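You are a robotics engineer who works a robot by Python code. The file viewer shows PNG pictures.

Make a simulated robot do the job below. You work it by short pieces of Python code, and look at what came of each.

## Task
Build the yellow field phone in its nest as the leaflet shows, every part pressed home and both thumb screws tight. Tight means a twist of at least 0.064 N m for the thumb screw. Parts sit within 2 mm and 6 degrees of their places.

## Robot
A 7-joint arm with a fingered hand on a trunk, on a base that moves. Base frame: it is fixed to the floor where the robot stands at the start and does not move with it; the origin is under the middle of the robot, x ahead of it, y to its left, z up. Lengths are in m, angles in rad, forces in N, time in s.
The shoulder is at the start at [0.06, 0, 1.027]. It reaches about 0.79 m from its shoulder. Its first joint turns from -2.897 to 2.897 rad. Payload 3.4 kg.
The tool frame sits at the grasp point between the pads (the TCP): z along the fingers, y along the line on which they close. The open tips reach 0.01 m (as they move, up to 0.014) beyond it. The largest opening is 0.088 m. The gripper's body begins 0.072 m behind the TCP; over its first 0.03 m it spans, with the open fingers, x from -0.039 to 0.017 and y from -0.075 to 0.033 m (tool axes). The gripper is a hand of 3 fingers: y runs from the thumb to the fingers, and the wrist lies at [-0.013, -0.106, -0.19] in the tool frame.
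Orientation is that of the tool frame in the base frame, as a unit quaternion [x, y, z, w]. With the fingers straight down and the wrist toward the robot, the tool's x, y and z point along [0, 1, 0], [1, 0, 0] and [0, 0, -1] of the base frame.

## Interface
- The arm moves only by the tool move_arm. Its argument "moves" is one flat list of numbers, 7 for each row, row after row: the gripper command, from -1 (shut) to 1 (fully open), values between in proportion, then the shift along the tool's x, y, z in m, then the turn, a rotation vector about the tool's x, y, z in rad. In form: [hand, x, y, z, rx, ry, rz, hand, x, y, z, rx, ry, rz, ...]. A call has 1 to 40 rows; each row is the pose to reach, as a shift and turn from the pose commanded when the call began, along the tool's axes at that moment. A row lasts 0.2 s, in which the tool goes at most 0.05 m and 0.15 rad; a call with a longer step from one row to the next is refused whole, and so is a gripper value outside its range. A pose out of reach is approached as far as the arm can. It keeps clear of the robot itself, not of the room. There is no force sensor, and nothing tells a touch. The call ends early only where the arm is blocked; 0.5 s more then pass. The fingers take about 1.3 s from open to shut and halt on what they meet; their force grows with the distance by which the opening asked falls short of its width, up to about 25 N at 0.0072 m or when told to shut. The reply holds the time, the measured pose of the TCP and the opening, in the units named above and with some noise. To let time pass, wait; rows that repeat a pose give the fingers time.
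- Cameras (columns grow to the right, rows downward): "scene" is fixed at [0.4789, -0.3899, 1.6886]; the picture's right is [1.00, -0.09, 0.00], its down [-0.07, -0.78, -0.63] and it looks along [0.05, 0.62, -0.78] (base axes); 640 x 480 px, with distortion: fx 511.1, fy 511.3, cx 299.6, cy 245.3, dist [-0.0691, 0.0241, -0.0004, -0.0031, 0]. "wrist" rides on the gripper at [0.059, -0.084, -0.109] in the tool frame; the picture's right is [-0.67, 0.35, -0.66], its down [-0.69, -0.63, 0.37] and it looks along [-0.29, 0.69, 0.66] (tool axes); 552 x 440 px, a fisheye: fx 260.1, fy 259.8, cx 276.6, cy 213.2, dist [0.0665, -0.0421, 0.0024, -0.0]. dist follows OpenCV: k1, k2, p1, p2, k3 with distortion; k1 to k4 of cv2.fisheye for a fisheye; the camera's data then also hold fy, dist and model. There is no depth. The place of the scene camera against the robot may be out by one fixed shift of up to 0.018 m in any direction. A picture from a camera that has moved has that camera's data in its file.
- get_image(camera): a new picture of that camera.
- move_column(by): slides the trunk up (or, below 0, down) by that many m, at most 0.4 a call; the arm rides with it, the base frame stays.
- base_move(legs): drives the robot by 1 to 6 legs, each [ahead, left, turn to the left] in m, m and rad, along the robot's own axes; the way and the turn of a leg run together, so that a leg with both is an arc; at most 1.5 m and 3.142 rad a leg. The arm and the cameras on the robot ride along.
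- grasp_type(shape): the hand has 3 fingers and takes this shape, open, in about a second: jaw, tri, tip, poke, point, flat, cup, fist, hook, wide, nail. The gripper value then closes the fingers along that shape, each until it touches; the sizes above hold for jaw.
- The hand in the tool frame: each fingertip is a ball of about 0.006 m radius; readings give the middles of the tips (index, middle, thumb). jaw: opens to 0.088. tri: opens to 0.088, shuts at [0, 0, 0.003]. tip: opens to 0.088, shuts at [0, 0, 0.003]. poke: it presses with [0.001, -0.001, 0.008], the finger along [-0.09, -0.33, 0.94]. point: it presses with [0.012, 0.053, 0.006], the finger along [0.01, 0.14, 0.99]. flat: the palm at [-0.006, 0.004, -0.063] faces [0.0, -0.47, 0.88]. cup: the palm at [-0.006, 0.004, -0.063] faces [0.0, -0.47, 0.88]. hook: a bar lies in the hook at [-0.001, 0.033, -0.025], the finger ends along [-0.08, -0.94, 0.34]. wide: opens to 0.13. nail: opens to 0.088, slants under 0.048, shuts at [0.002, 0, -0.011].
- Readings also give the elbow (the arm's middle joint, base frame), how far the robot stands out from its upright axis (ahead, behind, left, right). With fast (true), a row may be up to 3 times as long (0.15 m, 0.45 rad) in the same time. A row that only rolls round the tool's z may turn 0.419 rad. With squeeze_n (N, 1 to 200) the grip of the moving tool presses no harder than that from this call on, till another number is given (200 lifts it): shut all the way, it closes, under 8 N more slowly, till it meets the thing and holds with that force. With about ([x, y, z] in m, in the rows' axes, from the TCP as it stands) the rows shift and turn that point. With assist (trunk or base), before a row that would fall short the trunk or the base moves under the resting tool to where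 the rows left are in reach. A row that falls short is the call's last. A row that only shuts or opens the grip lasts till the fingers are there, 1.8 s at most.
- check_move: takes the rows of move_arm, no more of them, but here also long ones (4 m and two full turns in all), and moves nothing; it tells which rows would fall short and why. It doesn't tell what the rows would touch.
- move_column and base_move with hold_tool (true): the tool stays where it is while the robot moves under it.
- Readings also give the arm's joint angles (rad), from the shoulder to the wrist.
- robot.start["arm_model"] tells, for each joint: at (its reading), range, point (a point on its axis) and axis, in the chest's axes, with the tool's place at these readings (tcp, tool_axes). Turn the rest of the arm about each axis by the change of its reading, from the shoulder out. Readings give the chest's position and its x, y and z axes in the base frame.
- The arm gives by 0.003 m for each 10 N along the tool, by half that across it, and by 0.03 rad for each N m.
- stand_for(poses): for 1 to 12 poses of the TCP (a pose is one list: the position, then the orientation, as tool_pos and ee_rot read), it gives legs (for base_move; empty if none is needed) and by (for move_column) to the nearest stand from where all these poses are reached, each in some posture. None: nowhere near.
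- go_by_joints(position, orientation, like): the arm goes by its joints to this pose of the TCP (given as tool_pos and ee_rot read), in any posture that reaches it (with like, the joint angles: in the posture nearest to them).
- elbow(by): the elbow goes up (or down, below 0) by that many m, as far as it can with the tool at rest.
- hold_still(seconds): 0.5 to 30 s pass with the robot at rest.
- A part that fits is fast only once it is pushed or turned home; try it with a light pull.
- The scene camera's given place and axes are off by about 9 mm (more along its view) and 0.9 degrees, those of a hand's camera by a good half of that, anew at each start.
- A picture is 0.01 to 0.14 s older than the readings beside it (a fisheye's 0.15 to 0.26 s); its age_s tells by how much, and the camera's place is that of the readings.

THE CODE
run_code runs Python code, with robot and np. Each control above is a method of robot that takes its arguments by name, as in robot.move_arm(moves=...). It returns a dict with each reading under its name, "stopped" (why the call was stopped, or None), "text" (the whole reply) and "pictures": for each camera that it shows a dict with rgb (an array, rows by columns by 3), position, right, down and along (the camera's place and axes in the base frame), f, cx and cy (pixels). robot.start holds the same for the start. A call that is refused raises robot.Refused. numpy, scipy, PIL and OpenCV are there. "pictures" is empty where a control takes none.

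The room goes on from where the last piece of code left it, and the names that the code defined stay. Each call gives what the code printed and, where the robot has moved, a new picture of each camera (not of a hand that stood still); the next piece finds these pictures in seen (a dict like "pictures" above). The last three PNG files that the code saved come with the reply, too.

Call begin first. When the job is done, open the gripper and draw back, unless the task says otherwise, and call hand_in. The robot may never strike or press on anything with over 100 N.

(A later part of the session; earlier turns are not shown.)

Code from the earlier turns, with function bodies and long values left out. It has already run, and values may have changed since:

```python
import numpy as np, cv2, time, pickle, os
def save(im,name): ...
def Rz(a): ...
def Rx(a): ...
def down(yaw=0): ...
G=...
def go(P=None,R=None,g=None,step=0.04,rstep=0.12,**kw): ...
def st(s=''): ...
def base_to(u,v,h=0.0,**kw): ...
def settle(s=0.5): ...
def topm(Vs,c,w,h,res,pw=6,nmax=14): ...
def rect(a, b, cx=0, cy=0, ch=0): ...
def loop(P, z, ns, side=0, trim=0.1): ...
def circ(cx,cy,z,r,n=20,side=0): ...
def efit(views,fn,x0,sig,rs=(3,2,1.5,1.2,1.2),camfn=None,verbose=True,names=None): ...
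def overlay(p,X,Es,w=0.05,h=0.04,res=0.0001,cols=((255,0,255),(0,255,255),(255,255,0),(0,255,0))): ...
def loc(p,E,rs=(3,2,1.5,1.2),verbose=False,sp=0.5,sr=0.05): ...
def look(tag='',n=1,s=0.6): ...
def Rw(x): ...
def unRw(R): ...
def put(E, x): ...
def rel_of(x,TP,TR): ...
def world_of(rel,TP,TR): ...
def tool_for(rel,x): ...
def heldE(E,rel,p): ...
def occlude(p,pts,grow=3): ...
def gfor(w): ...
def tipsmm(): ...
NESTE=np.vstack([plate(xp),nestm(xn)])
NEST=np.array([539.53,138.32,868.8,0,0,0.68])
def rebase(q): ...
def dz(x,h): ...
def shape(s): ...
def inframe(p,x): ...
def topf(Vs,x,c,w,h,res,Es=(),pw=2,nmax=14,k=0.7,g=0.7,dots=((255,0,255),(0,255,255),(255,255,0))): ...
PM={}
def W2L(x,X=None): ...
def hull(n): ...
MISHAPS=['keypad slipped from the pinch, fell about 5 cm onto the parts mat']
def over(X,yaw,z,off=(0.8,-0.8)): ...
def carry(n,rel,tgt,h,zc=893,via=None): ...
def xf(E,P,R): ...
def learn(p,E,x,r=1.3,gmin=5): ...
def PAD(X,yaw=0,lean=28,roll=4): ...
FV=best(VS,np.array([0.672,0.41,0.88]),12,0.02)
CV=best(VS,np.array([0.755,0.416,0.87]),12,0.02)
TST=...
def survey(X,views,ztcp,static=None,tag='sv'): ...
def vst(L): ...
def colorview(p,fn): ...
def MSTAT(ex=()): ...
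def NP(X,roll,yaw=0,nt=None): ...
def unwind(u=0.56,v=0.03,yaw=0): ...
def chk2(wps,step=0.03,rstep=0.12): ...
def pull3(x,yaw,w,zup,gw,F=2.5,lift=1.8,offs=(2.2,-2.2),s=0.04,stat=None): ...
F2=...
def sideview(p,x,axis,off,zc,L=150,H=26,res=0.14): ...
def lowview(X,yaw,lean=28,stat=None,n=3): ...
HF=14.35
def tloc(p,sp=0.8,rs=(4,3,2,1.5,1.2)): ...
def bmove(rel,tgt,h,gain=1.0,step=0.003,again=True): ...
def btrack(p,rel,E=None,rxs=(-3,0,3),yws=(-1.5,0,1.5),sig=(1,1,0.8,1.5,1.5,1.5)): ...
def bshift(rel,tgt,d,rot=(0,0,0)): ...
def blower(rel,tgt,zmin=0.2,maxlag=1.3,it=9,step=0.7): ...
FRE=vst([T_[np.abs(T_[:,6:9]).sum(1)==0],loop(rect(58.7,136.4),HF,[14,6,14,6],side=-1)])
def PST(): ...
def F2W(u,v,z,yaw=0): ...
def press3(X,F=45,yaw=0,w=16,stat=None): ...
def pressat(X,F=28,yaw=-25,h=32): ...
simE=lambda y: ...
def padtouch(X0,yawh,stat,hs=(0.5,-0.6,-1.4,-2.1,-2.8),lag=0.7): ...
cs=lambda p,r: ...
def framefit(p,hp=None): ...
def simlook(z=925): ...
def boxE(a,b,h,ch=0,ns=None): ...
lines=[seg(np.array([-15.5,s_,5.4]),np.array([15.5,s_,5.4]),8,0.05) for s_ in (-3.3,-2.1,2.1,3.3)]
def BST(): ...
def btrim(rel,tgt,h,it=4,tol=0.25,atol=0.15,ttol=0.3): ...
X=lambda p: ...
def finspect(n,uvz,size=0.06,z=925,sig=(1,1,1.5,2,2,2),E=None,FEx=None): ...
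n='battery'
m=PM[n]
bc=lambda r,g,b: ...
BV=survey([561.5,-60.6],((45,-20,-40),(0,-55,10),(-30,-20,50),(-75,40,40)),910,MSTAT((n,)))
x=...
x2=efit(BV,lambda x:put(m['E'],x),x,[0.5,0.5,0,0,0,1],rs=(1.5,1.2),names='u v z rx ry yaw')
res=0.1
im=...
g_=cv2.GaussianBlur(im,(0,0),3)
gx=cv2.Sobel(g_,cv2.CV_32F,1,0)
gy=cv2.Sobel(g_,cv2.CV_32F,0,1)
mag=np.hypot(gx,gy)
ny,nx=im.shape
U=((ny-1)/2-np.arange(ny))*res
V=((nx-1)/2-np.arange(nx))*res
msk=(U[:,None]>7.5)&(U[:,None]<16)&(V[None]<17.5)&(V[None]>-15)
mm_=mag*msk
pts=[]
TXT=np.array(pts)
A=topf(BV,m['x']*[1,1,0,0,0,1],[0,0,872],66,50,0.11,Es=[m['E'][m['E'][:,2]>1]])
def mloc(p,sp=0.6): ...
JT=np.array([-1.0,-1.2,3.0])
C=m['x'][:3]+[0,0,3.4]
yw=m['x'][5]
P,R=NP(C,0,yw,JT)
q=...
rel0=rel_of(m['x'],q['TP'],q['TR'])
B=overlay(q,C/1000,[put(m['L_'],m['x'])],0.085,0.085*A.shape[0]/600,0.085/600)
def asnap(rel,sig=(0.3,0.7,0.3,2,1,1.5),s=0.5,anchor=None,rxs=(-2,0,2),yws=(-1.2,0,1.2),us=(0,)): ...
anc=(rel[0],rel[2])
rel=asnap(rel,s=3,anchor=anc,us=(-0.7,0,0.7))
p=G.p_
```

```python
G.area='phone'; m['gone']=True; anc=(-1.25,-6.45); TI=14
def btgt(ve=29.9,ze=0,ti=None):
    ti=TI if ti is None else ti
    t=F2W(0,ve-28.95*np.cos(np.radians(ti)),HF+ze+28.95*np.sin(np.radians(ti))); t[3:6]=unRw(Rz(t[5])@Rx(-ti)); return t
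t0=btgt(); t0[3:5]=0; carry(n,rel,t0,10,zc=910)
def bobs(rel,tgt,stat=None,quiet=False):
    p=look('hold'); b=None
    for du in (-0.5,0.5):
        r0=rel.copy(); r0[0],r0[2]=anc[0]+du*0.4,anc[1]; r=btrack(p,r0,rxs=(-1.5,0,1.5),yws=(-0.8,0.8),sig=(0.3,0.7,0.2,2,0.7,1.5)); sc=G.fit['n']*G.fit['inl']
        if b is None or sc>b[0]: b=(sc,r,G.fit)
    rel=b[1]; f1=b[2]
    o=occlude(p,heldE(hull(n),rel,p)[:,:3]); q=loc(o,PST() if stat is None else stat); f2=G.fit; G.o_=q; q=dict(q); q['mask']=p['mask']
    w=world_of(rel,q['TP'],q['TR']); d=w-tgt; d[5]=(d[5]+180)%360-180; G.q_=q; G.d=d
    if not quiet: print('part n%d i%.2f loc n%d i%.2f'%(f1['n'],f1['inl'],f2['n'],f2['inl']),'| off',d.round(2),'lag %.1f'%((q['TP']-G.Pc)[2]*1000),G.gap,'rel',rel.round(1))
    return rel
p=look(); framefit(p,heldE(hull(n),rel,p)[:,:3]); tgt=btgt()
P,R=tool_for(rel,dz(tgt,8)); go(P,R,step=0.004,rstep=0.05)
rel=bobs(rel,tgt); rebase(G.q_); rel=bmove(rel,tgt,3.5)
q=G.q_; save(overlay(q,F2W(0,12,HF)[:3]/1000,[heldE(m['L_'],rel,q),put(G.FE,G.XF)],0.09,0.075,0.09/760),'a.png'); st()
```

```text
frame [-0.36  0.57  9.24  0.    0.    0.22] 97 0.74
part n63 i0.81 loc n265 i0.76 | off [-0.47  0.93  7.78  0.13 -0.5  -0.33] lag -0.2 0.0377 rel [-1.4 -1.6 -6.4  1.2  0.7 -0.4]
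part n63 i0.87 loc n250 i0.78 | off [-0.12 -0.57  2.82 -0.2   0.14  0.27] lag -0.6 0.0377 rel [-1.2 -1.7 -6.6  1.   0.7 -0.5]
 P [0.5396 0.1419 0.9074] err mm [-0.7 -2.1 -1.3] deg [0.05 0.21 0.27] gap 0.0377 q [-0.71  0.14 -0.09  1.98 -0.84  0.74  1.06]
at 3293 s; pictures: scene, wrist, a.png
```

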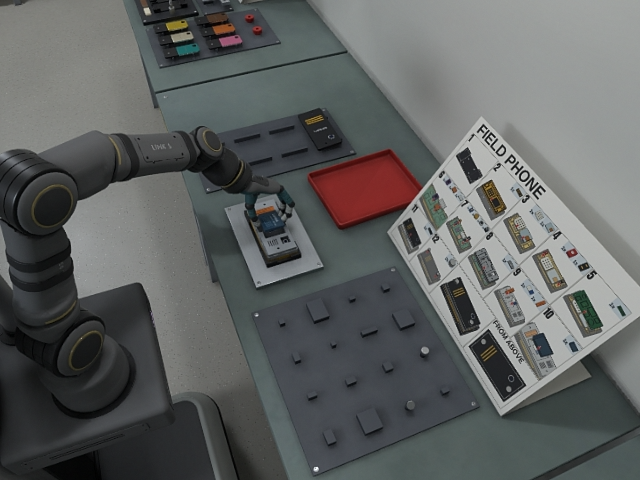

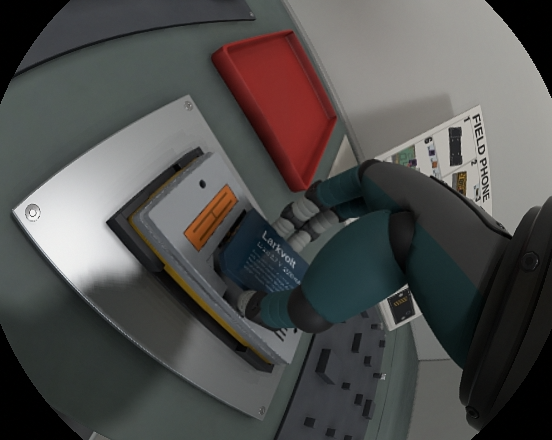

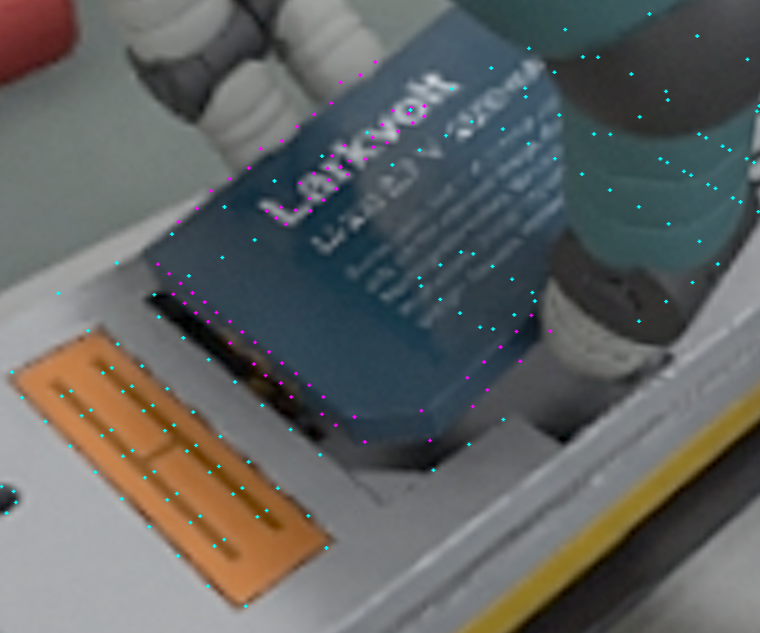

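```python
rel=btrim(rel,tgt,1.5,atol=0.25,ttol=1.5,it=3); rel=blower(rel,tgt,zmin=-4.0,maxlag=1.1,it=9)
q=G.q_; X_=F2W(0,20,HF)[:3]/1000; save(np.hstack([overlay(q,X_,[],0.06,0.06,0.06/520),overlay(q,X_,[heldE(m['L_'],rel,q),put(G.FE,G.XF)],0.06,0.06,0.06/520)]),'a.png'); print(tipsmm())
```

```text
part n62 i0.84 loc n270 i0.74 | off [ 0.45 -0.04  2.21  0.1   0.07 -0.25] lag -0.3 0.0377 rel [-1.2 -1.7 -6.6  0.9  0.7 -0.4]
part n63 i0.84 loc n261 i0.77 | off [-0.2  -0.22  1.84  0.2  -0.04  0.33] lag -0.1 0.0377 rel [-1.2 -1.7 -6.6  1.1  0.7 -0.4]
part n61 i0.87 loc n268 i0.76 | off [-0.38 -0.06  1.07 -0.09  0.12 -0.32] lag -0.7 0.0377 rel [-1.2 -1.7 -6.6  0.8  0.8 -0.5]
part n63 i0.87 loc n258 i0.77 | off [ 0.28 -0.29  0.25 -0.06 -0.07  0.12] lag -0.8 0.0377 rel [-1.2 -1.7 -6.6  0.9  0.7 -0.6]
part n59 i0.80 loc n270 i0.75 | off [ 0.12  0.1  -0.49  0.15 -0.17  0.16] lag -0.8 0.0377 rel [-1.2 -1.7 -6.6  1.1  0.6 -0.6]
part n61 i0.80 loc n261 i0.81 | off [-0.01  0.03 -1.4  -0.02 -0.01 -0.29] lag -1.1 0.0377 rel [-1.3 -1.6 -6.5  1.   0.7 -0.5]
part n61 i0.92 loc n277 i0.73 | off [-0.21  0.5  -1.49  0.42 -0.15  0.05] lag -0.5 0.0377 rel [-1.4 -1.6 -6.4  1.5  0.7 -0.7]
part n60 i0.88 loc n269 i0.74 | off [-0.25  0.42 -1.53  0.55 -0.15 -0.11] lag 0.2 0.0377 rel [-1.4 -1.4 -6.4  1.6  0.6 -0.8]
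part n61 i0.89 loc n275 i0.72 | off [-0.21  0.07 -1.67  0.14 -0.23  0.49] lag 0.6 0.0378 rel [-1.6 -1.9 -6.4  1.2  0.5 -0.2]
[[4.4, 23.7, 3.0], [-10.1, 24.0, 2.2], [0.1, -26.5, 1.9]]
at 3303 s; pictures: scene, wrist, a.png
```

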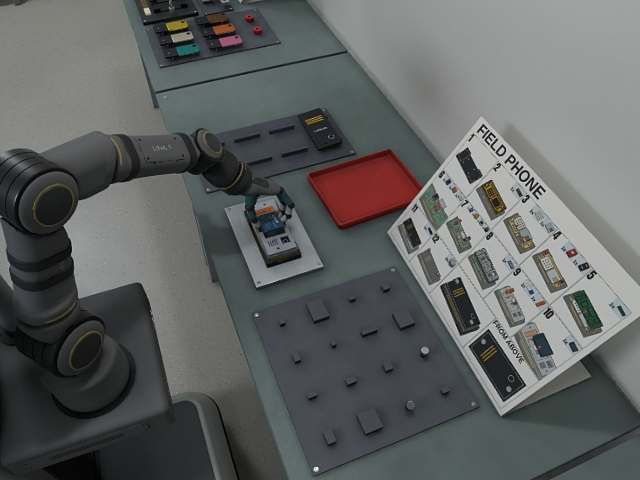

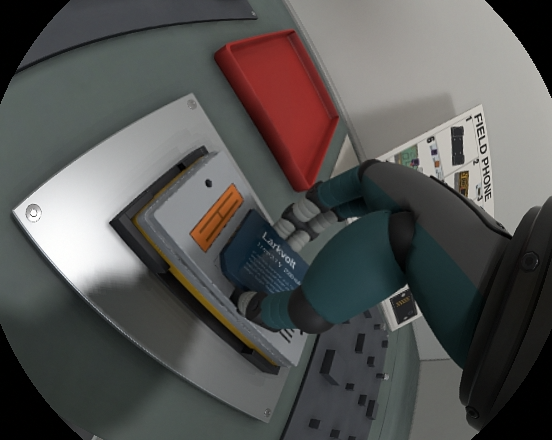

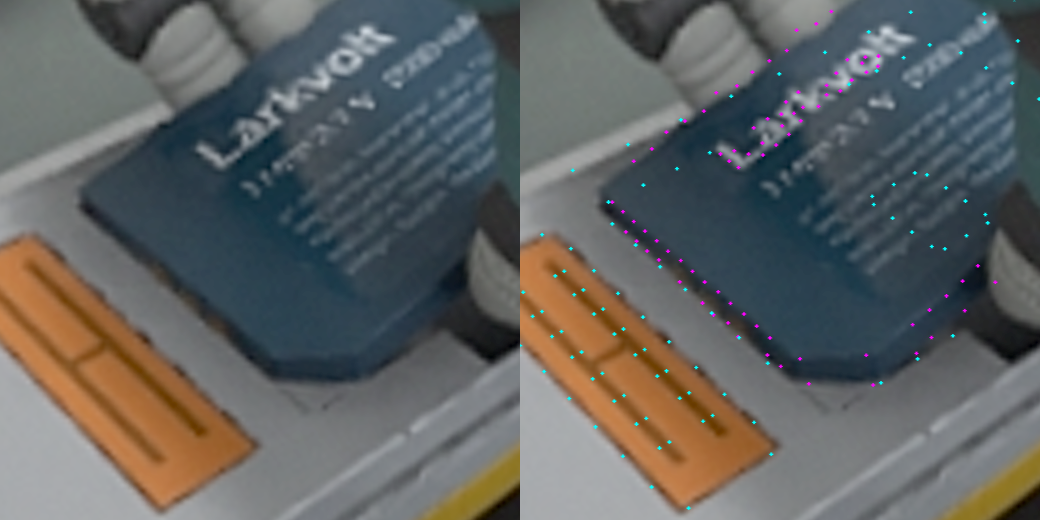

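```python
rel=bshift(rel,tgt,[0.3,0,1.3]); TI=19; tgt=btgt(ve=29.6); 
w=world_of(rel,G.q_['TP'],G.q_['TR']); ze=w[2]-tgt[2]; print('ze at 19 deg',ze)
rel=bshift(rel,tgt,[0.1,0.3,0],(-2.5,0,0)); rel=bshift(rel,tgt,[0,0.3,0],(-2.5,0,0))
q=G.q_; save(np.hstack([overlay(q,X_,[],0.06,0.06,0.06/520),overlay(q,X_,[heldE(m['L_'],rel,q),put(G.FE,G.XF)],0.06,0.06,0.06/520)]),'a.png'); print(tipsmm())
```

```text
part n58 i0.88 loc n275 i0.72 | off [-0.09 -0.35 -1.63 -0.05 -0.43  0.79] lag -0.6 0.0368 rel [-1.5 -2.  -6.5  1.   0.3  0.1]
ze at 19 deg -4.050037091806416
part n59 i0.93 loc n272 i0.76 | off [-0.17 -0.38 -3.77  3.42 -0.75  0.43] lag -0.1 0.0364 rel [-1.8 -1.8 -6.7  2.  -0.4 -0.3]
part n59 i0.75 loc n251 i0.84 | off [ 0.22 -0.28 -3.66  0.54 -0.82  1.23] lag 0.1 0.0354 rel [-1.9 -2.2 -6.9  1.5 -0.3  0.4]
[[4.1, 23.8, 3.8], [-9.7, 22.6, 2.5], [0.6, -27.0, 3.5]]
at 3309 s; pictures: scene, wrist, a.png
```

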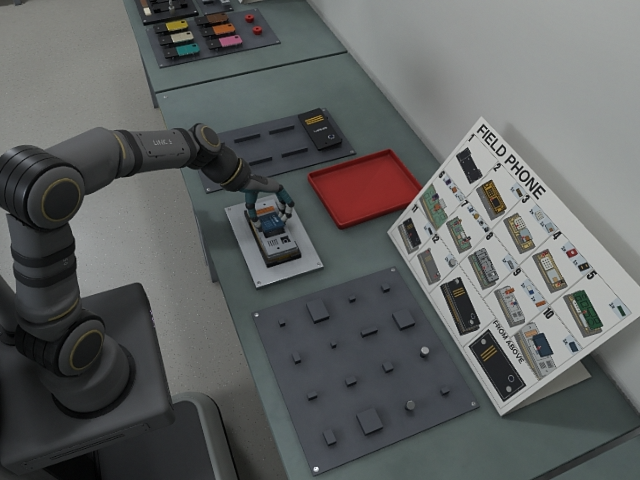

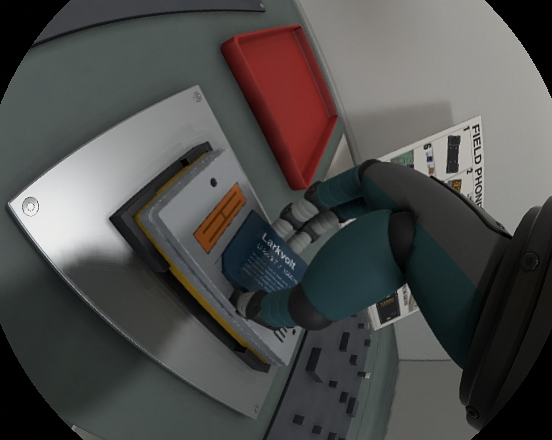

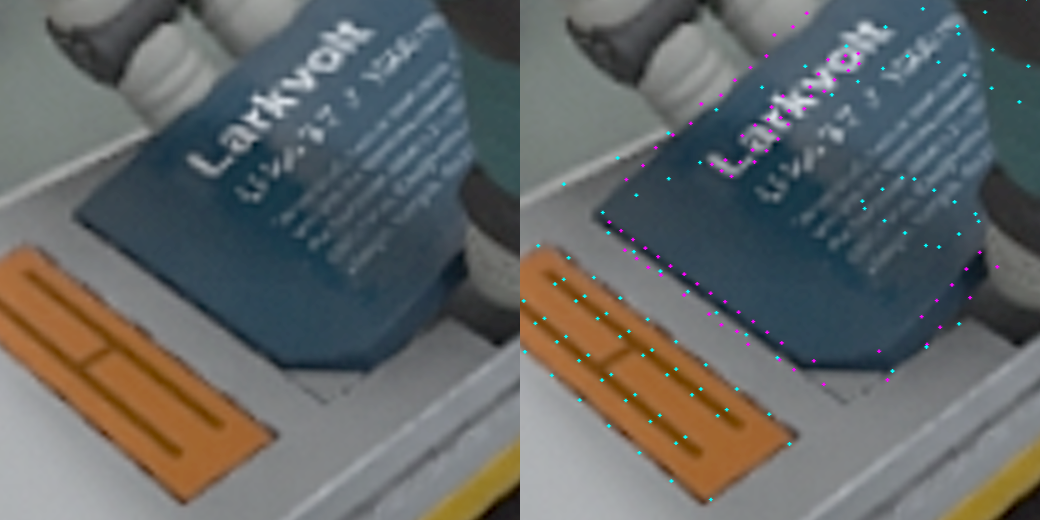

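```python
go(g=gfor(0.046)); settle(0.8); p=look(); A=overlay(p,F2W(0,8,HF)[:3]/1000,[],0.085,0.07,0.085/600); save(A,'b.png')
go(G.Pc+[0,0,0.008],step=0.003); go(G.Pc+[0,0,0.03],down(0),step=0.01); shape('nail'); go(g=gfor(0.02))
G.FE=vst([FRE[~((np.abs(FRE[:,0])<22)&(FRE[:,1]>-28)&(FRE[:,1]<32))]]+[xf(l,np.array([0.3,43.5,HF-5.4]),Rz(0)) for l in lines])
x=finspect(n,(0,1.5,HF-5.8),sig=(1,1.5,2,4,2,1))
```

```text
frame [ 0.39  0.73  9.24  0.    0.   -0.05] 0.62
battery in frame [ 0.14  2.    9.39 -1.61  2.22 -0.26] 509 0.72
at 3331 s; pictures: scene, wrist, b.png, a.png
```

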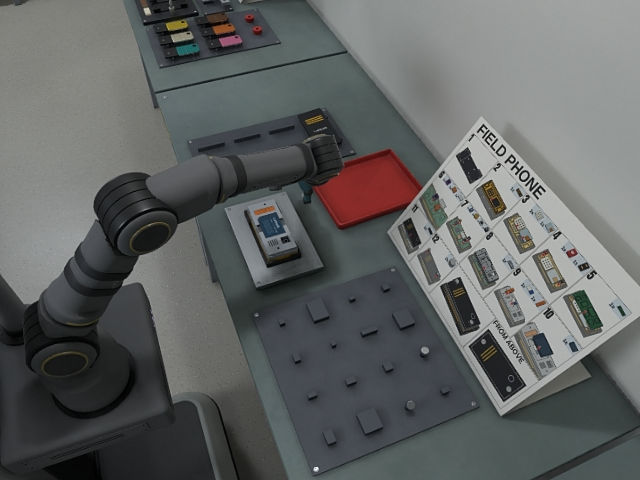

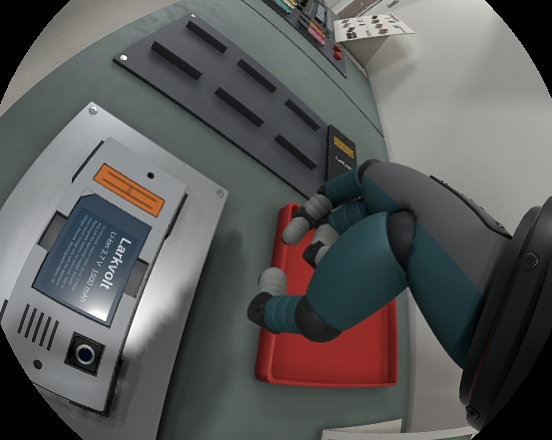

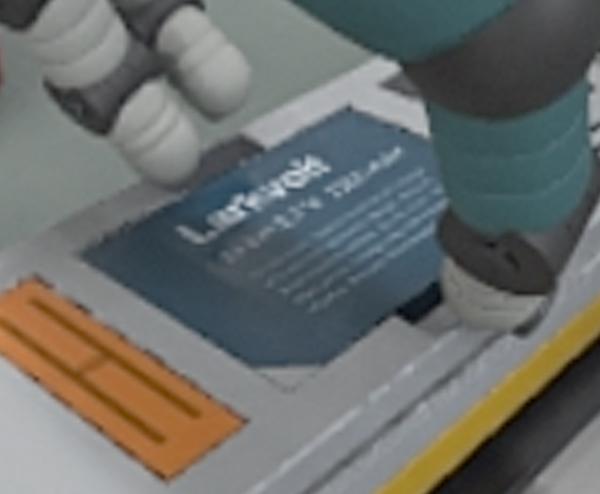

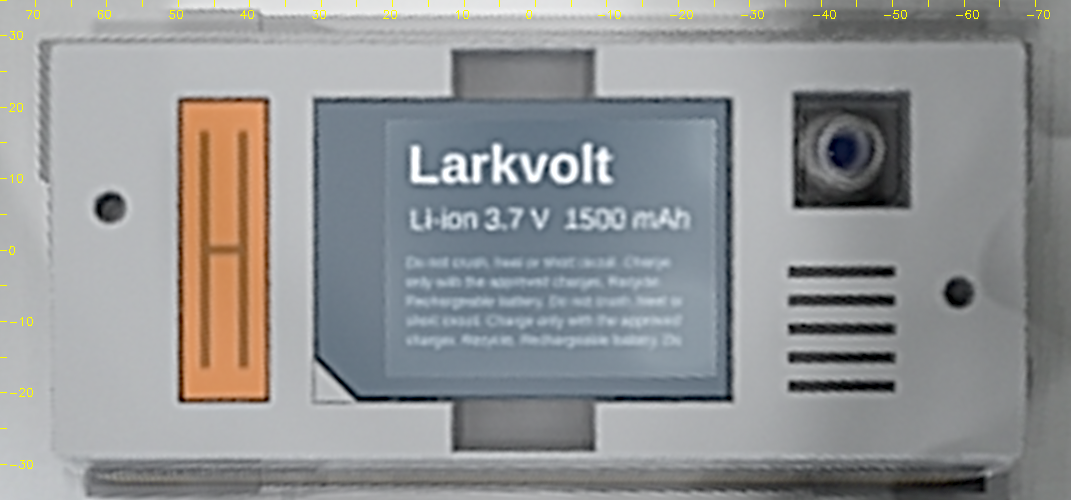

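```python
go(G.Pc+[0,0,0.01]); press3(F2W(0,2,HF),F=40)
pressat(F2W(0,-18,HF),F=25); pressat(F2W(2,22,HF),F=25)
p=look(n=3); q=loc(p,PST()); 
Eb=loop(rect(41.9,57.9,0,2,ch=6),HF,[14,10,2,14,10])
save(np.vstack([overlay(q,F2W(0,8,HF)[:3]/1000,E_,0.11,0.045,0.11/1000) for E_ in ([],[put(Eb,G.XF)])]),'a.png'); st()
```

```text
press3 (sink mm, N): [(-0.1, 6), (-1.3, 12), (-0.5, 31), (-0.7, 39)] [[7.7, 13.6, 3.1], [-7.9, 13.5, 2.4], [-0.7, -14.8, 1.6]]
press (sink mm, N): [(0.2, 8), (0.2, 15), (-2.8, 15), (-2.6, 26)] [0.8, 2.1, 3.9]
press (sink mm, N): [(-2.1, 1), (-2.2, 15), (-1.5, 27)] [2.0, 2.0, 2.9]
 P [0.5397 0.1596 0.9322] err mm [ 0.2 -0.3 -0.1] deg [-0.03 -0.01 -0.25] gap 0.0003 q [-0.76  0.16  0.09  2.14 -1.43  1.07  2.26]
at 3380 s; pictures: scene, wrist, a.png
```

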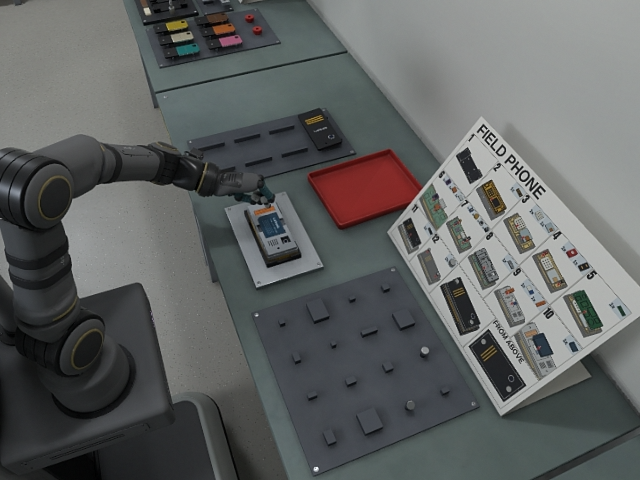

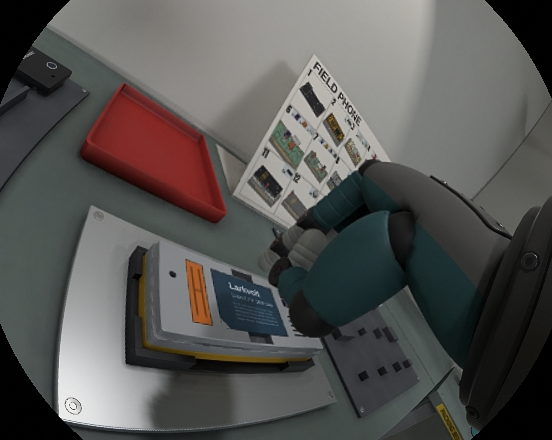

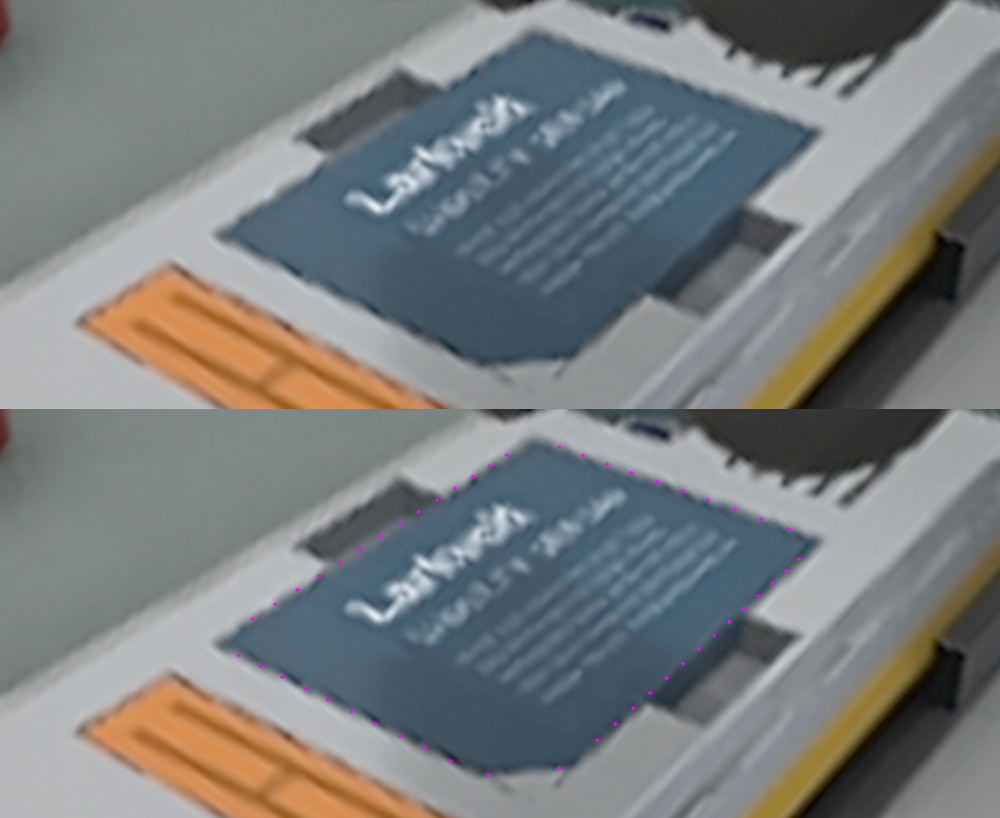

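```python
go(G.Pc+[0,0,0.008],down(-5)); xb=F2W(0,2,HF-5.8)
pull3(xb,0.7,40,5.0,33,F=4,offs=(0.3,-0.8),s=0.055,lift=2.0); st()
```

```text
gap 0.0373 0.0324 hand up 1.09
gap 0.0373 0.0336 hand up 1.04
gap 0.0373 0.0337 hand up 2.15
 P [0.5386 0.1409 0.9114] err mm [-2.1  0.1 -0.3] deg [-0.28  0.36  0.11] gap 0.0379 q [-0.51  0.05 -0.02  2.07 -0.6   0.52  0.93]
at 3398 s; pictures: scene, wrist, a.png
```

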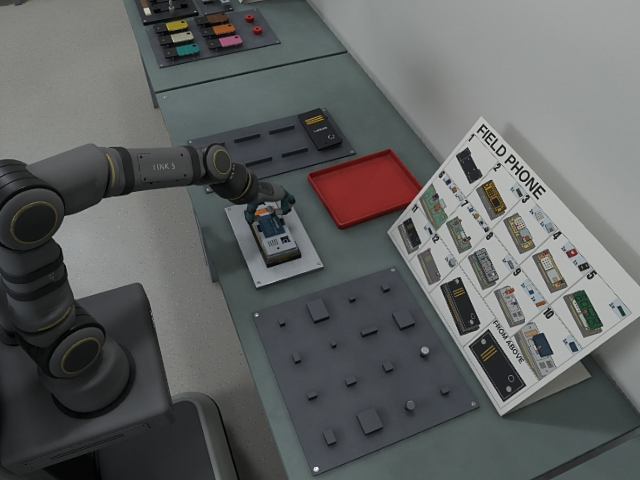

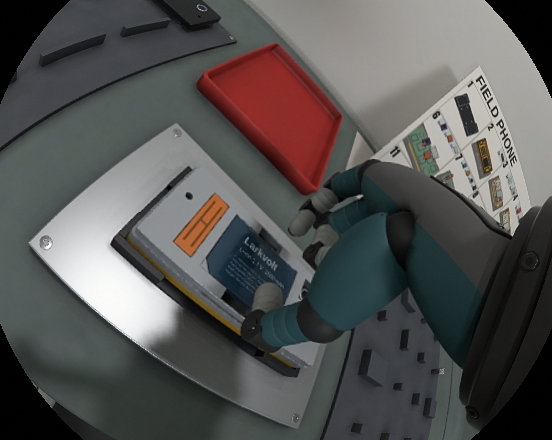

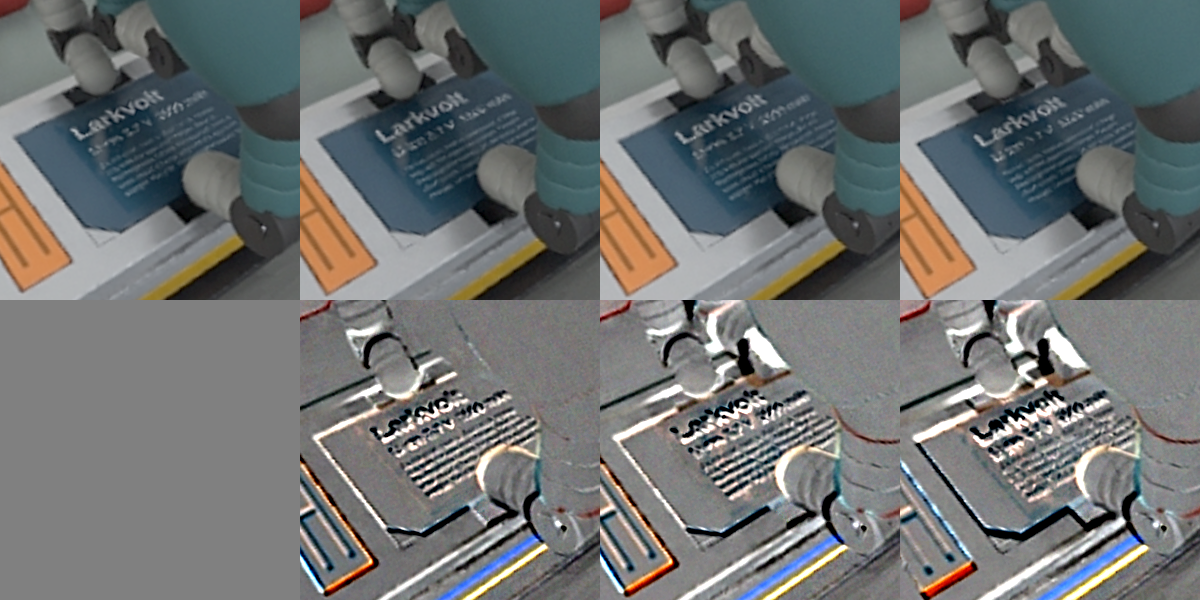

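```python
def rub(uv,d,yawh=-25):
    X0=F2W(*uv,HF)[:3]
    if G.last['shape']!='poke': go(np.r_[X0[:2]/1000,0.935],down(yawh)); shape('poke')
    h=padtouch(X0,yawh,lambda p:loc(p,PST(),sp=0.4),hs=(-0.6,-1.6,-2.4,-3.2),lag=0.9)
    go(*PAD(X0+[d[0],d[1],h],yawh),step=0.001); settle(0.5); go(*PAD(X0+[d[0],d[1],6],yawh),step=0.002); go(*PAD(X0+[0,0,32],yawh),step=0.012)
def relpos():
    go(G.Pc+[0,0,0.005],down(-25))
    PV=survey(F2W(0,20,0)[:2],((-60,5,10),(-30,-10,15),(0,-20,5)),925,NESTE,'ph')
    Ef=FRE[~((np.abs(FRE[:,0])<22.5)&(FRE[:,1]>-28.5)&(FRE[:,1]<51))]
    G.XF=efit(PV,lambda x:put(Ef,x),G.XF,[1,1,0,0,0,1],verbose=False); PV=[loc(p,put(Ef,G.XF),sp=0.4,sr=0.02) for p in PV]
    xb=efit(PV,lambda x:put(TXT,x),F2W(0.1,2,HF-5.6),[0.7,0.7,0,0,0,0.3],rs=(1.5,1.2),verbose=False)
    xa=efit(PV,lambda x:put(vst(lines),x),F2W(0.3,43.6,HF-5.4),[0,0.7,0,0,0,0.5],rs=(1.5,1.2),verbose=False)
    print('frame',(G.XF-NEST).round(2),'battery',W2L(xb,G.XF)[:2].round(2),'antenna v',W2L(xa,G.XF)[1].round(2))
    return topf(PV,G.XF*[1,1,0,0,0,1],[0,15,G.XF[2]+HF],90,60,0.09)
rub((0,2),(-4,0)); rub((0,44),(0,3.5)); A=relpos()
rub((0,2),(4,0)); rub((0,44),(0,-3.5)); B=relpos()
save(np.vstack([A,B]),'a.png'); st()
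```

```text
-0.6 [ 0.27 -0.4   0.45]
-1.6 [-0.51 -0.47  0.58]
-2.4 [-0.33 -0.93  1.34]
-0.6 [-0.23  0.15  0.47]
-1.6 [0.03 0.69 0.57]
-2.4 [0.21 0.23 1.59]
frame [-0.5   0.52  9.24  0.    0.   -0.04] battery [0.21 2.05] antenna v 43.82
-0.6 [-0.32  0.01  0.37]
-1.6 [-0.59 -0.15  0.59]
-2.4 [-0.45  0.12  1.15]
-0.6 [-0.    0.46  0.57]
-1.6 [-0.18  0.17  0.6 ]
-2.4 [-0.14  0.47  1.17]
frame [-0.49 -0.46  9.24  0.    0.   -0.03] battery [0.25 2.04] antenna v 43.8
 P [0.6033 0.1051 0.9242] err mm [ 0.5  0.5 -0.8] deg [ 0.57  0.   -0.26] gap 0.0 q [-0.22  0.18  0.12  1.87 -0.44  0.51  0.66]
at 3475 s; pictures: scene, wrist, a.png
```

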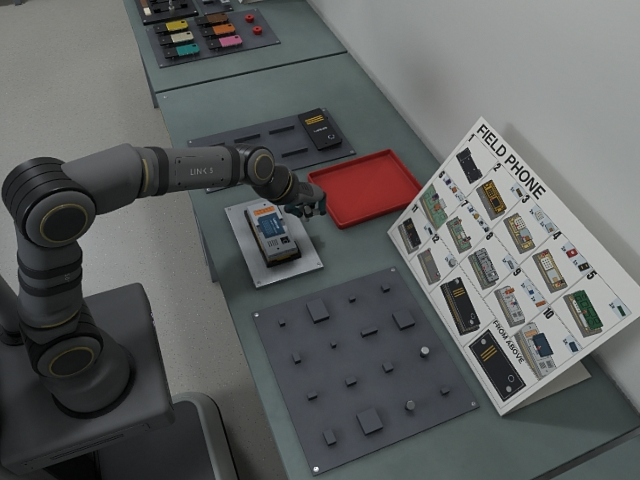

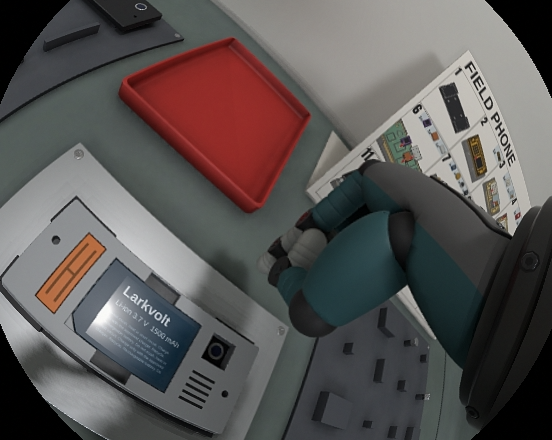

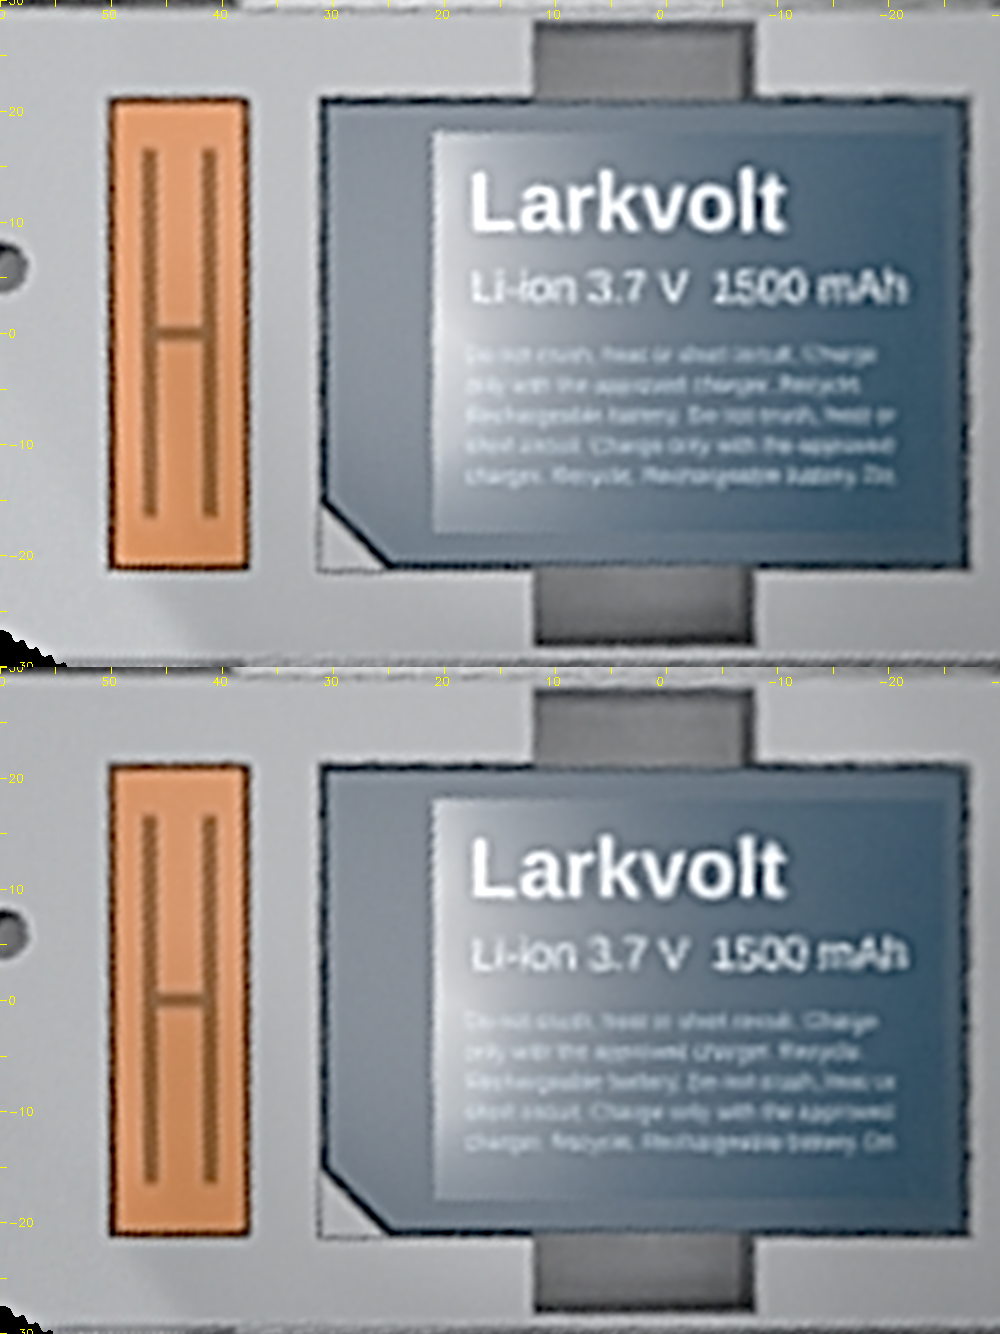

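```python
go([0.55,0.1,0.99],down(0)); shape('nail'); go(g=gfor(0.02)); base_to(0.10,0.27); unwind(0.58,0.32); G.area='tray'
save(topf(F2+FV+CV,np.zeros(6),[790,415,850],240,200,0.3),'b.png')
CX=np.array([752,417,873])
C2=survey(CX[:2],((-85,40,40),(-85,0,0),(-80,10,-45),(-45,-40,40),(-45,-30,-20),(-20,-70,40),(0,-100,0),(0,-95,-40),(0,-95,45),(30,-80,-40)),915,TST,'cv'); print(len(C2))
save(np.vstack([topf(C2,np.zeros(6),[752,417,z_],160,80,0.16) for z_ in (872,875)]),'a.png'); st()
```

```text
base [0.101 0.274 0.002]
joints P [0.5799 0.3192 1.0995] err mm [-0.1 -0.8 -0.5] deg [-0.07  0.09 -0.17] gap 0.0211 q [-0.14 -0.12 -0.03  1.89 -0.11  0.73  0.17]
 P [0.5805 0.3195 0.9582] err mm [ 0.5 -0.5 -1.8] deg [-0.07  0.09 -0.17] gap 0.0211 q [-0.09 -0.06  0.03  2.04 -0.13  0.53  0.21]
skip view -85 40 40
skip view 30 -80 -40
8
 P [0.742  0.4045 0.9151] err mm [1.  1.8 0.1] deg [-0.02 -0.16  0.24] gap 0.0211 q [-0.02  0.66  0.35  1.24 -0.56  0.7   0.56]
at 3505 s; pictures: scene, wrist, b.png, a.png
```

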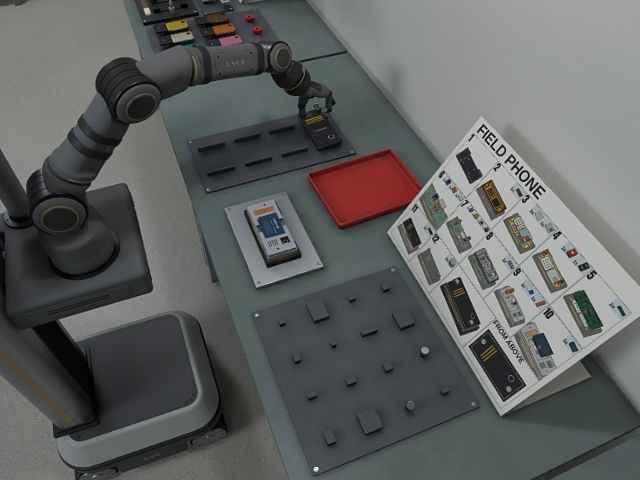

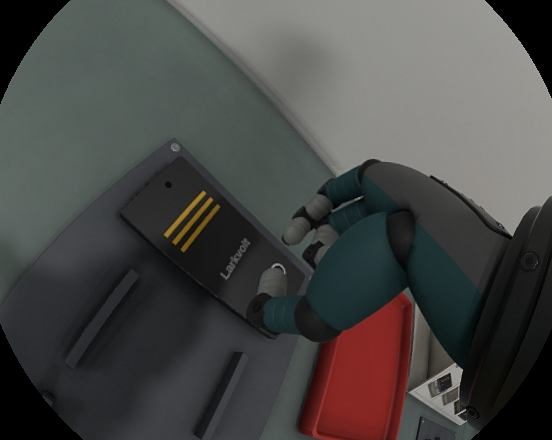

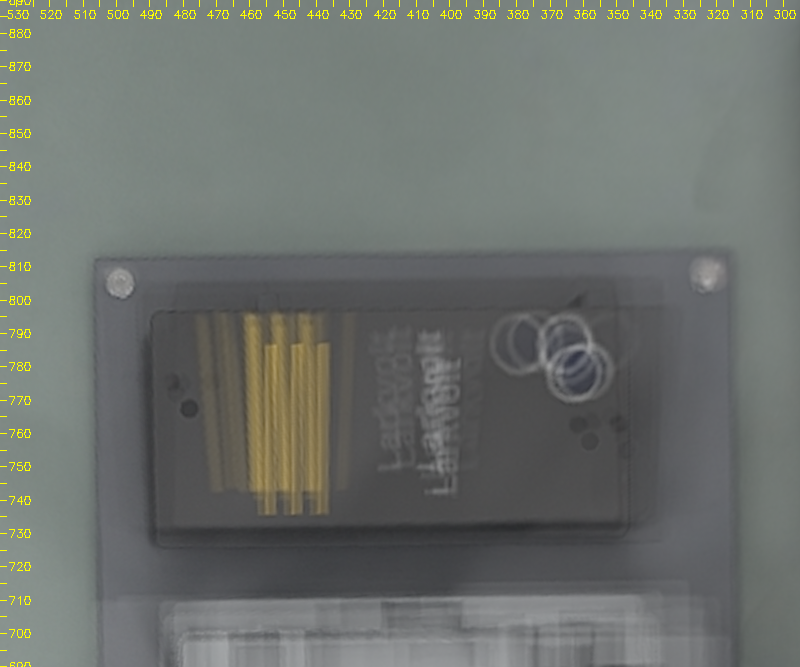

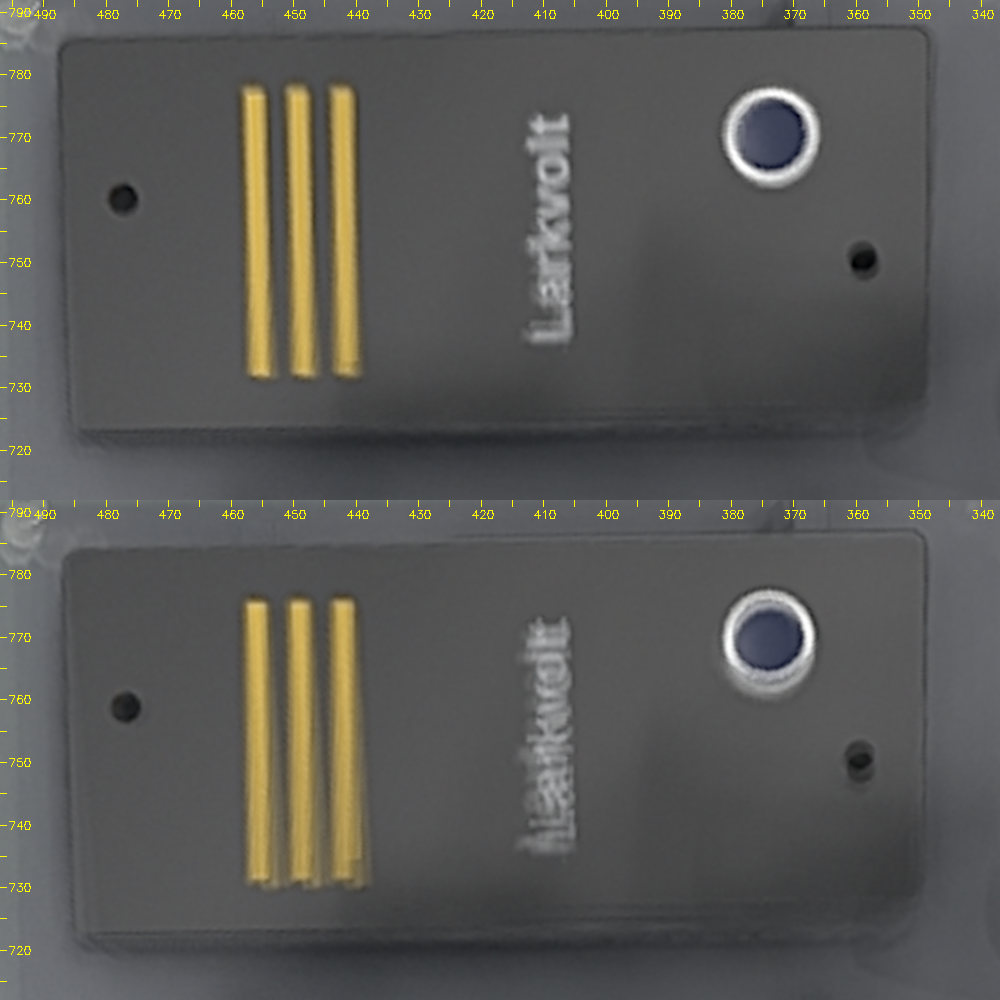

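```python
def covE(y):
    E=[loop(rect(y[0],y[1]),0,[20,10,20,10],side=-1)]
    for k in range(3): E.append(loop(rect(y[2],y[3],0,y[4]+7*k),0.1,[1,7,1,7],trim=0.1))
    E+=[circ(y[5],y[6],y[13],y[7],14),circ(y[5],y[6],y[13],y[8],10),circ(y[9],y[10],0,2.1,8),circ(y[11],y[12],0,2.1,8)]
    return vst(E)
y0=np.r_[755,417.7,871.5,0,0,0.9,62,140,46,3.5,24.3,14,-44,7.4,5.4,6,59.8,-6,-58.8,0.3]
sg=np.r_[1,1,1.5,0.3,0.3,0.5,0.3,0.3,0.5,0.3,0.5,0.5,0.5,0.3,0.3,0.4,0.4,0.4,0.4,0.3]
yc=efit(C2+CV,lambda y:put(covE(y[6:]),y[:6]),y0,sg,rs=(3,2,1.5,1.2),names='u v z rx ry yaw a b sl sw sv lu lv r1 r2 h1u h1v h2u h2v lz')
a1=lowview((738,385,890),10); a2=lowview((725,478,890),-70)
CX2=yc[:6]*[1,1,1,0,0,1]
ims=[sideview(a,CX2,ax,off,868,res=0.13) for a,ax,off in ((a1,0,-31),(a2,1,70)) if a is not None]
save(np.vstack([i[0] for i in ims]),'a.png')
save(topf(C2,CX2*[1,1,0,0,0,1],[0,0,yc[2]],150,70,0.14,Es=[covE(yc[6:])]),'b.png'); st()
```

```text
u=755.54 v=417.20 z=870.89 rx=0.22 ry=-4.47 yaw=0.80 a=61.62 b=138.85 sl=44.93 sw=3.14 sv=24.53 lu=13.97 lv=-43.94 r1=7.72 r2=5.54 h1u=5.90 h1v=60.01 h2u=-6.17 h2v=-58.85 lz=0.48 | n 2166 med 0.19 inl 0.77 maxsd 0.08
skip (6, 'would fall short: row 5, 6 (row 5: the arm is stretched; short by 0.014 m and 0.209 rad; no clear posture reaches the last pose from here; it does with the base 0.071 m ahead and 0.071 to the left; it does with the tool turned by [0.489, -0.052, 0.175] rad about the base axes; with assist the robot looks for a place from which t')
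 P [0.7385 0.3859 0.9188] err mm [ 0.5  0.9 -1.2] deg [ 0.17 -0.04 -0.06] gap 0.0211 q [-0.72  0.52 -0.67  1.8  -0.63 -0.3   0.87]
at 3510 s; pictures: scene, wrist, a.png, b.png
```

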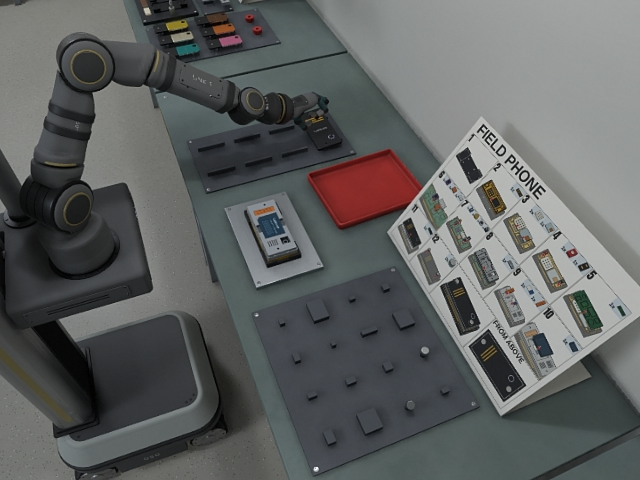

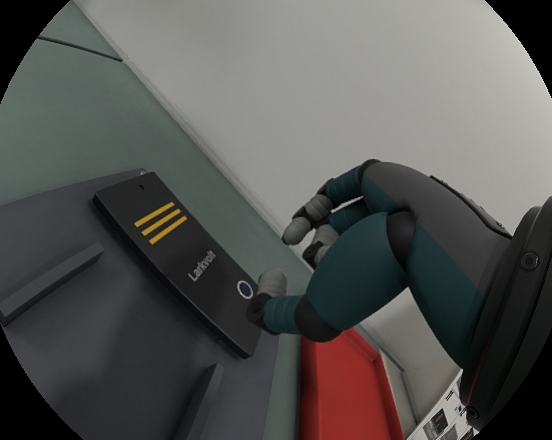

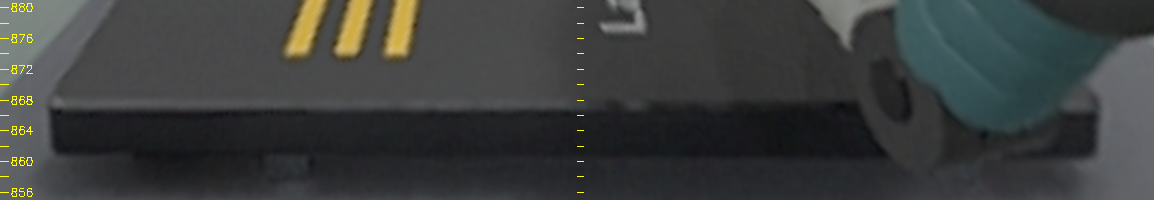

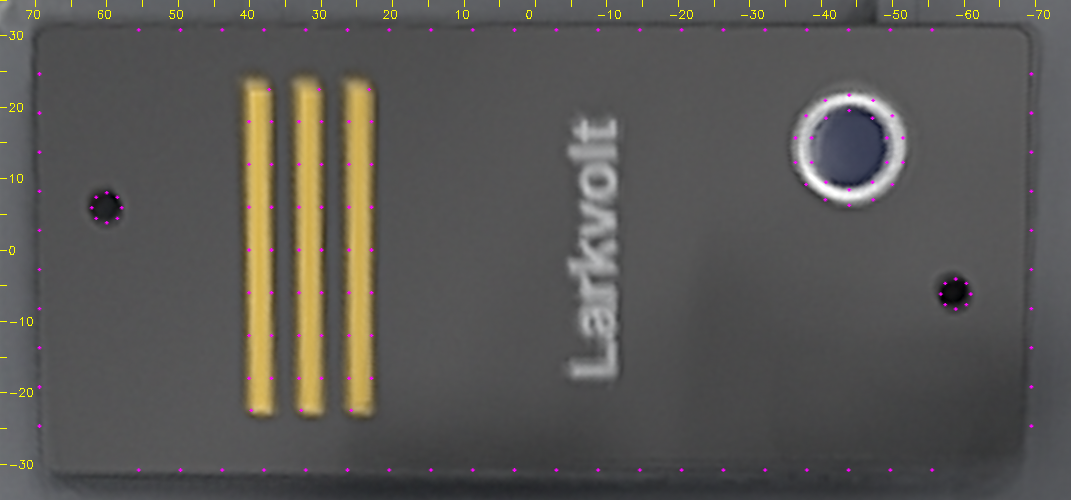

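```python
CVW=C2+CV+[a1]
yc=efit(CVW,lambda y:put(covE(y[6:]),y[:6]),yc,np.r_[1,1,1.5,2,2,0.5,0.3,0.3,0.5,0.3,0.5,0.5,0.5,0.3,0.3,0.4,0.4,0.4,0.4,0.3],rs=(2,1.5,1.2),names='u v z rx ry yaw a b sl sw sv lu lv r1 r2 h1u h1v h2u h2v lz')
yh=efit([a1],lambda y:put(loop(rect(61.8,140),-y[0],[0,0,30,0],side=1,trim=0.05),yc[:6]),[7.3],[1],rs=(3,2,1.5,1.2),names='h')
HC=float(yh[0]); CE=covE(yc[6:]); CE[:,2]+=HC; CTOP=CE.copy(); CE=vst([CE,loop(rect(61.8,139.8),0,[16,8,16,8],side=1,trim=0.06)])
n='cover'; PM[n]=m={'E':CE,'x':np.r_[yc[:3]-Rw(yc[:6])@[0,0,HC],yc[3:6]],'d':[62,140,HC],'h':HC,'sz':0.09}; print(m['x'].round(2))
go(G.Pc+[-0.03,0,0.04],down(0)); unwind(0.6,0.36); shape('jaw'); go(g=gfor(0.071)); settle(0.5); print(G.gap,tipsmm())
JT=np.array([-1.0,-1.5,3.0])
def CP(h):
    R=Rw(m['x'])@down(0); X=m['x'][:3]+Rw(m['x'])@[0,0,HC*0.5]+[0,0,h]; return (X-R@JT)/1000,R
r_=chk2([(*CP(40),G.grip),(*CP(0),G.grip)]); print(r_); assert 'every' in r_[1]
go(*CP(45)); go(*CP(20),step=0.01); p=look(); q=tloc(p,rs=(3,2,1.5,1.2)); rebase(q)
go(*CP(7),step=0.004); p=look(); q=tloc(p,rs=(2.5,2,1.5,1.2)); rebase(q)
P,R=CP(0); go(P,R,step=0.002)
for k in range(3):
    p=look(n=2); q=tloc(p,rs=(2.5,2,1.5,1.2)); e=(q['TP']-P)*1000; print(e.round(2),G.fit['n'],round(G.fit['inl'],2))
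    if abs(e[2])<0.45 and np.abs(e[:2]).max()<0.9: break
    if k<2: go(G.Pc-0.6*e/1000,step=0.001)
rel0=rel_of(m['x'],q['TP'],q['TR']); print(rel0.round(2),tipsmm()); m['L_']=learn(q,m['E'],m['x'])
save(overlay(q,m['x'][:3]/1000,[put(m['L_'],m['x'])],0.16,0.13,0.16/760),'a.png'); st()
```

```text
u=755.57 v=417.17 z=870.78 rx=0.31 ry=-5.12 yaw=0.88 a=61.26 b=138.83 sl=44.65 sw=3.14 sv=24.59 lu=13.90 lv=-43.91 r1=7.73 r2=5.53 h1u=5.93 h1v=60.05 h2u=-6.13 h2v=-58.84 lz=0.50 | n 2259 med 0.19 inl 0.77 maxsd 0.08
h=8.23 | n 28 med 0.18 inl 0.79 maxsd 0.06
[756.3  417.21 862.59   0.31  -5.12   0.88]
joints P [0.5991 0.3596 1.1   ] err mm [-0.9 -0.4 -0. ] deg [ 0.05 -0.25  0.24] gap 0.0211 q [ 0.46 -0.03  0.67  1.79 -0.16  0.74  0.29]
 P [0.5999 0.3598 0.96  ] err mm [-0.1 -0.2 -0. ] deg [ 0.2   0.3  -0.17] gap 0.0211 q [ 0.3   0.04  0.53  1.94 -0.29  0.56  0.42]
0.0715 [[4.9, 40.5, 3.7], [-8.3, 40.8, 3.0], [0.1, -42.0, 2.9]]
(8, 'every row is in reach')
[-0.2   0.08  0.49] 151 0.81
[-0.15  0.07  0.51] 151 0.79
[ 0.59  0.22 -0.43] 150 0.84
[-2.02 -1.21 -6.65  0.   -0.32 -0.06] [[4.9, 40.5, 3.7], [-8.3, 40.8, 3.0], [0.1, -42.0, 2.9]]
 P [0.7585 0.4178 0.8687] err mm [ 1.1 -0.3 -0.5] deg [-0.04  0.26  0.02] gap 0.0715 q [-0.05  0.75  0.33  1.29 -0.78  0.51  0.78]
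at 3532 s; pictures: scene, wrist, a.png
```

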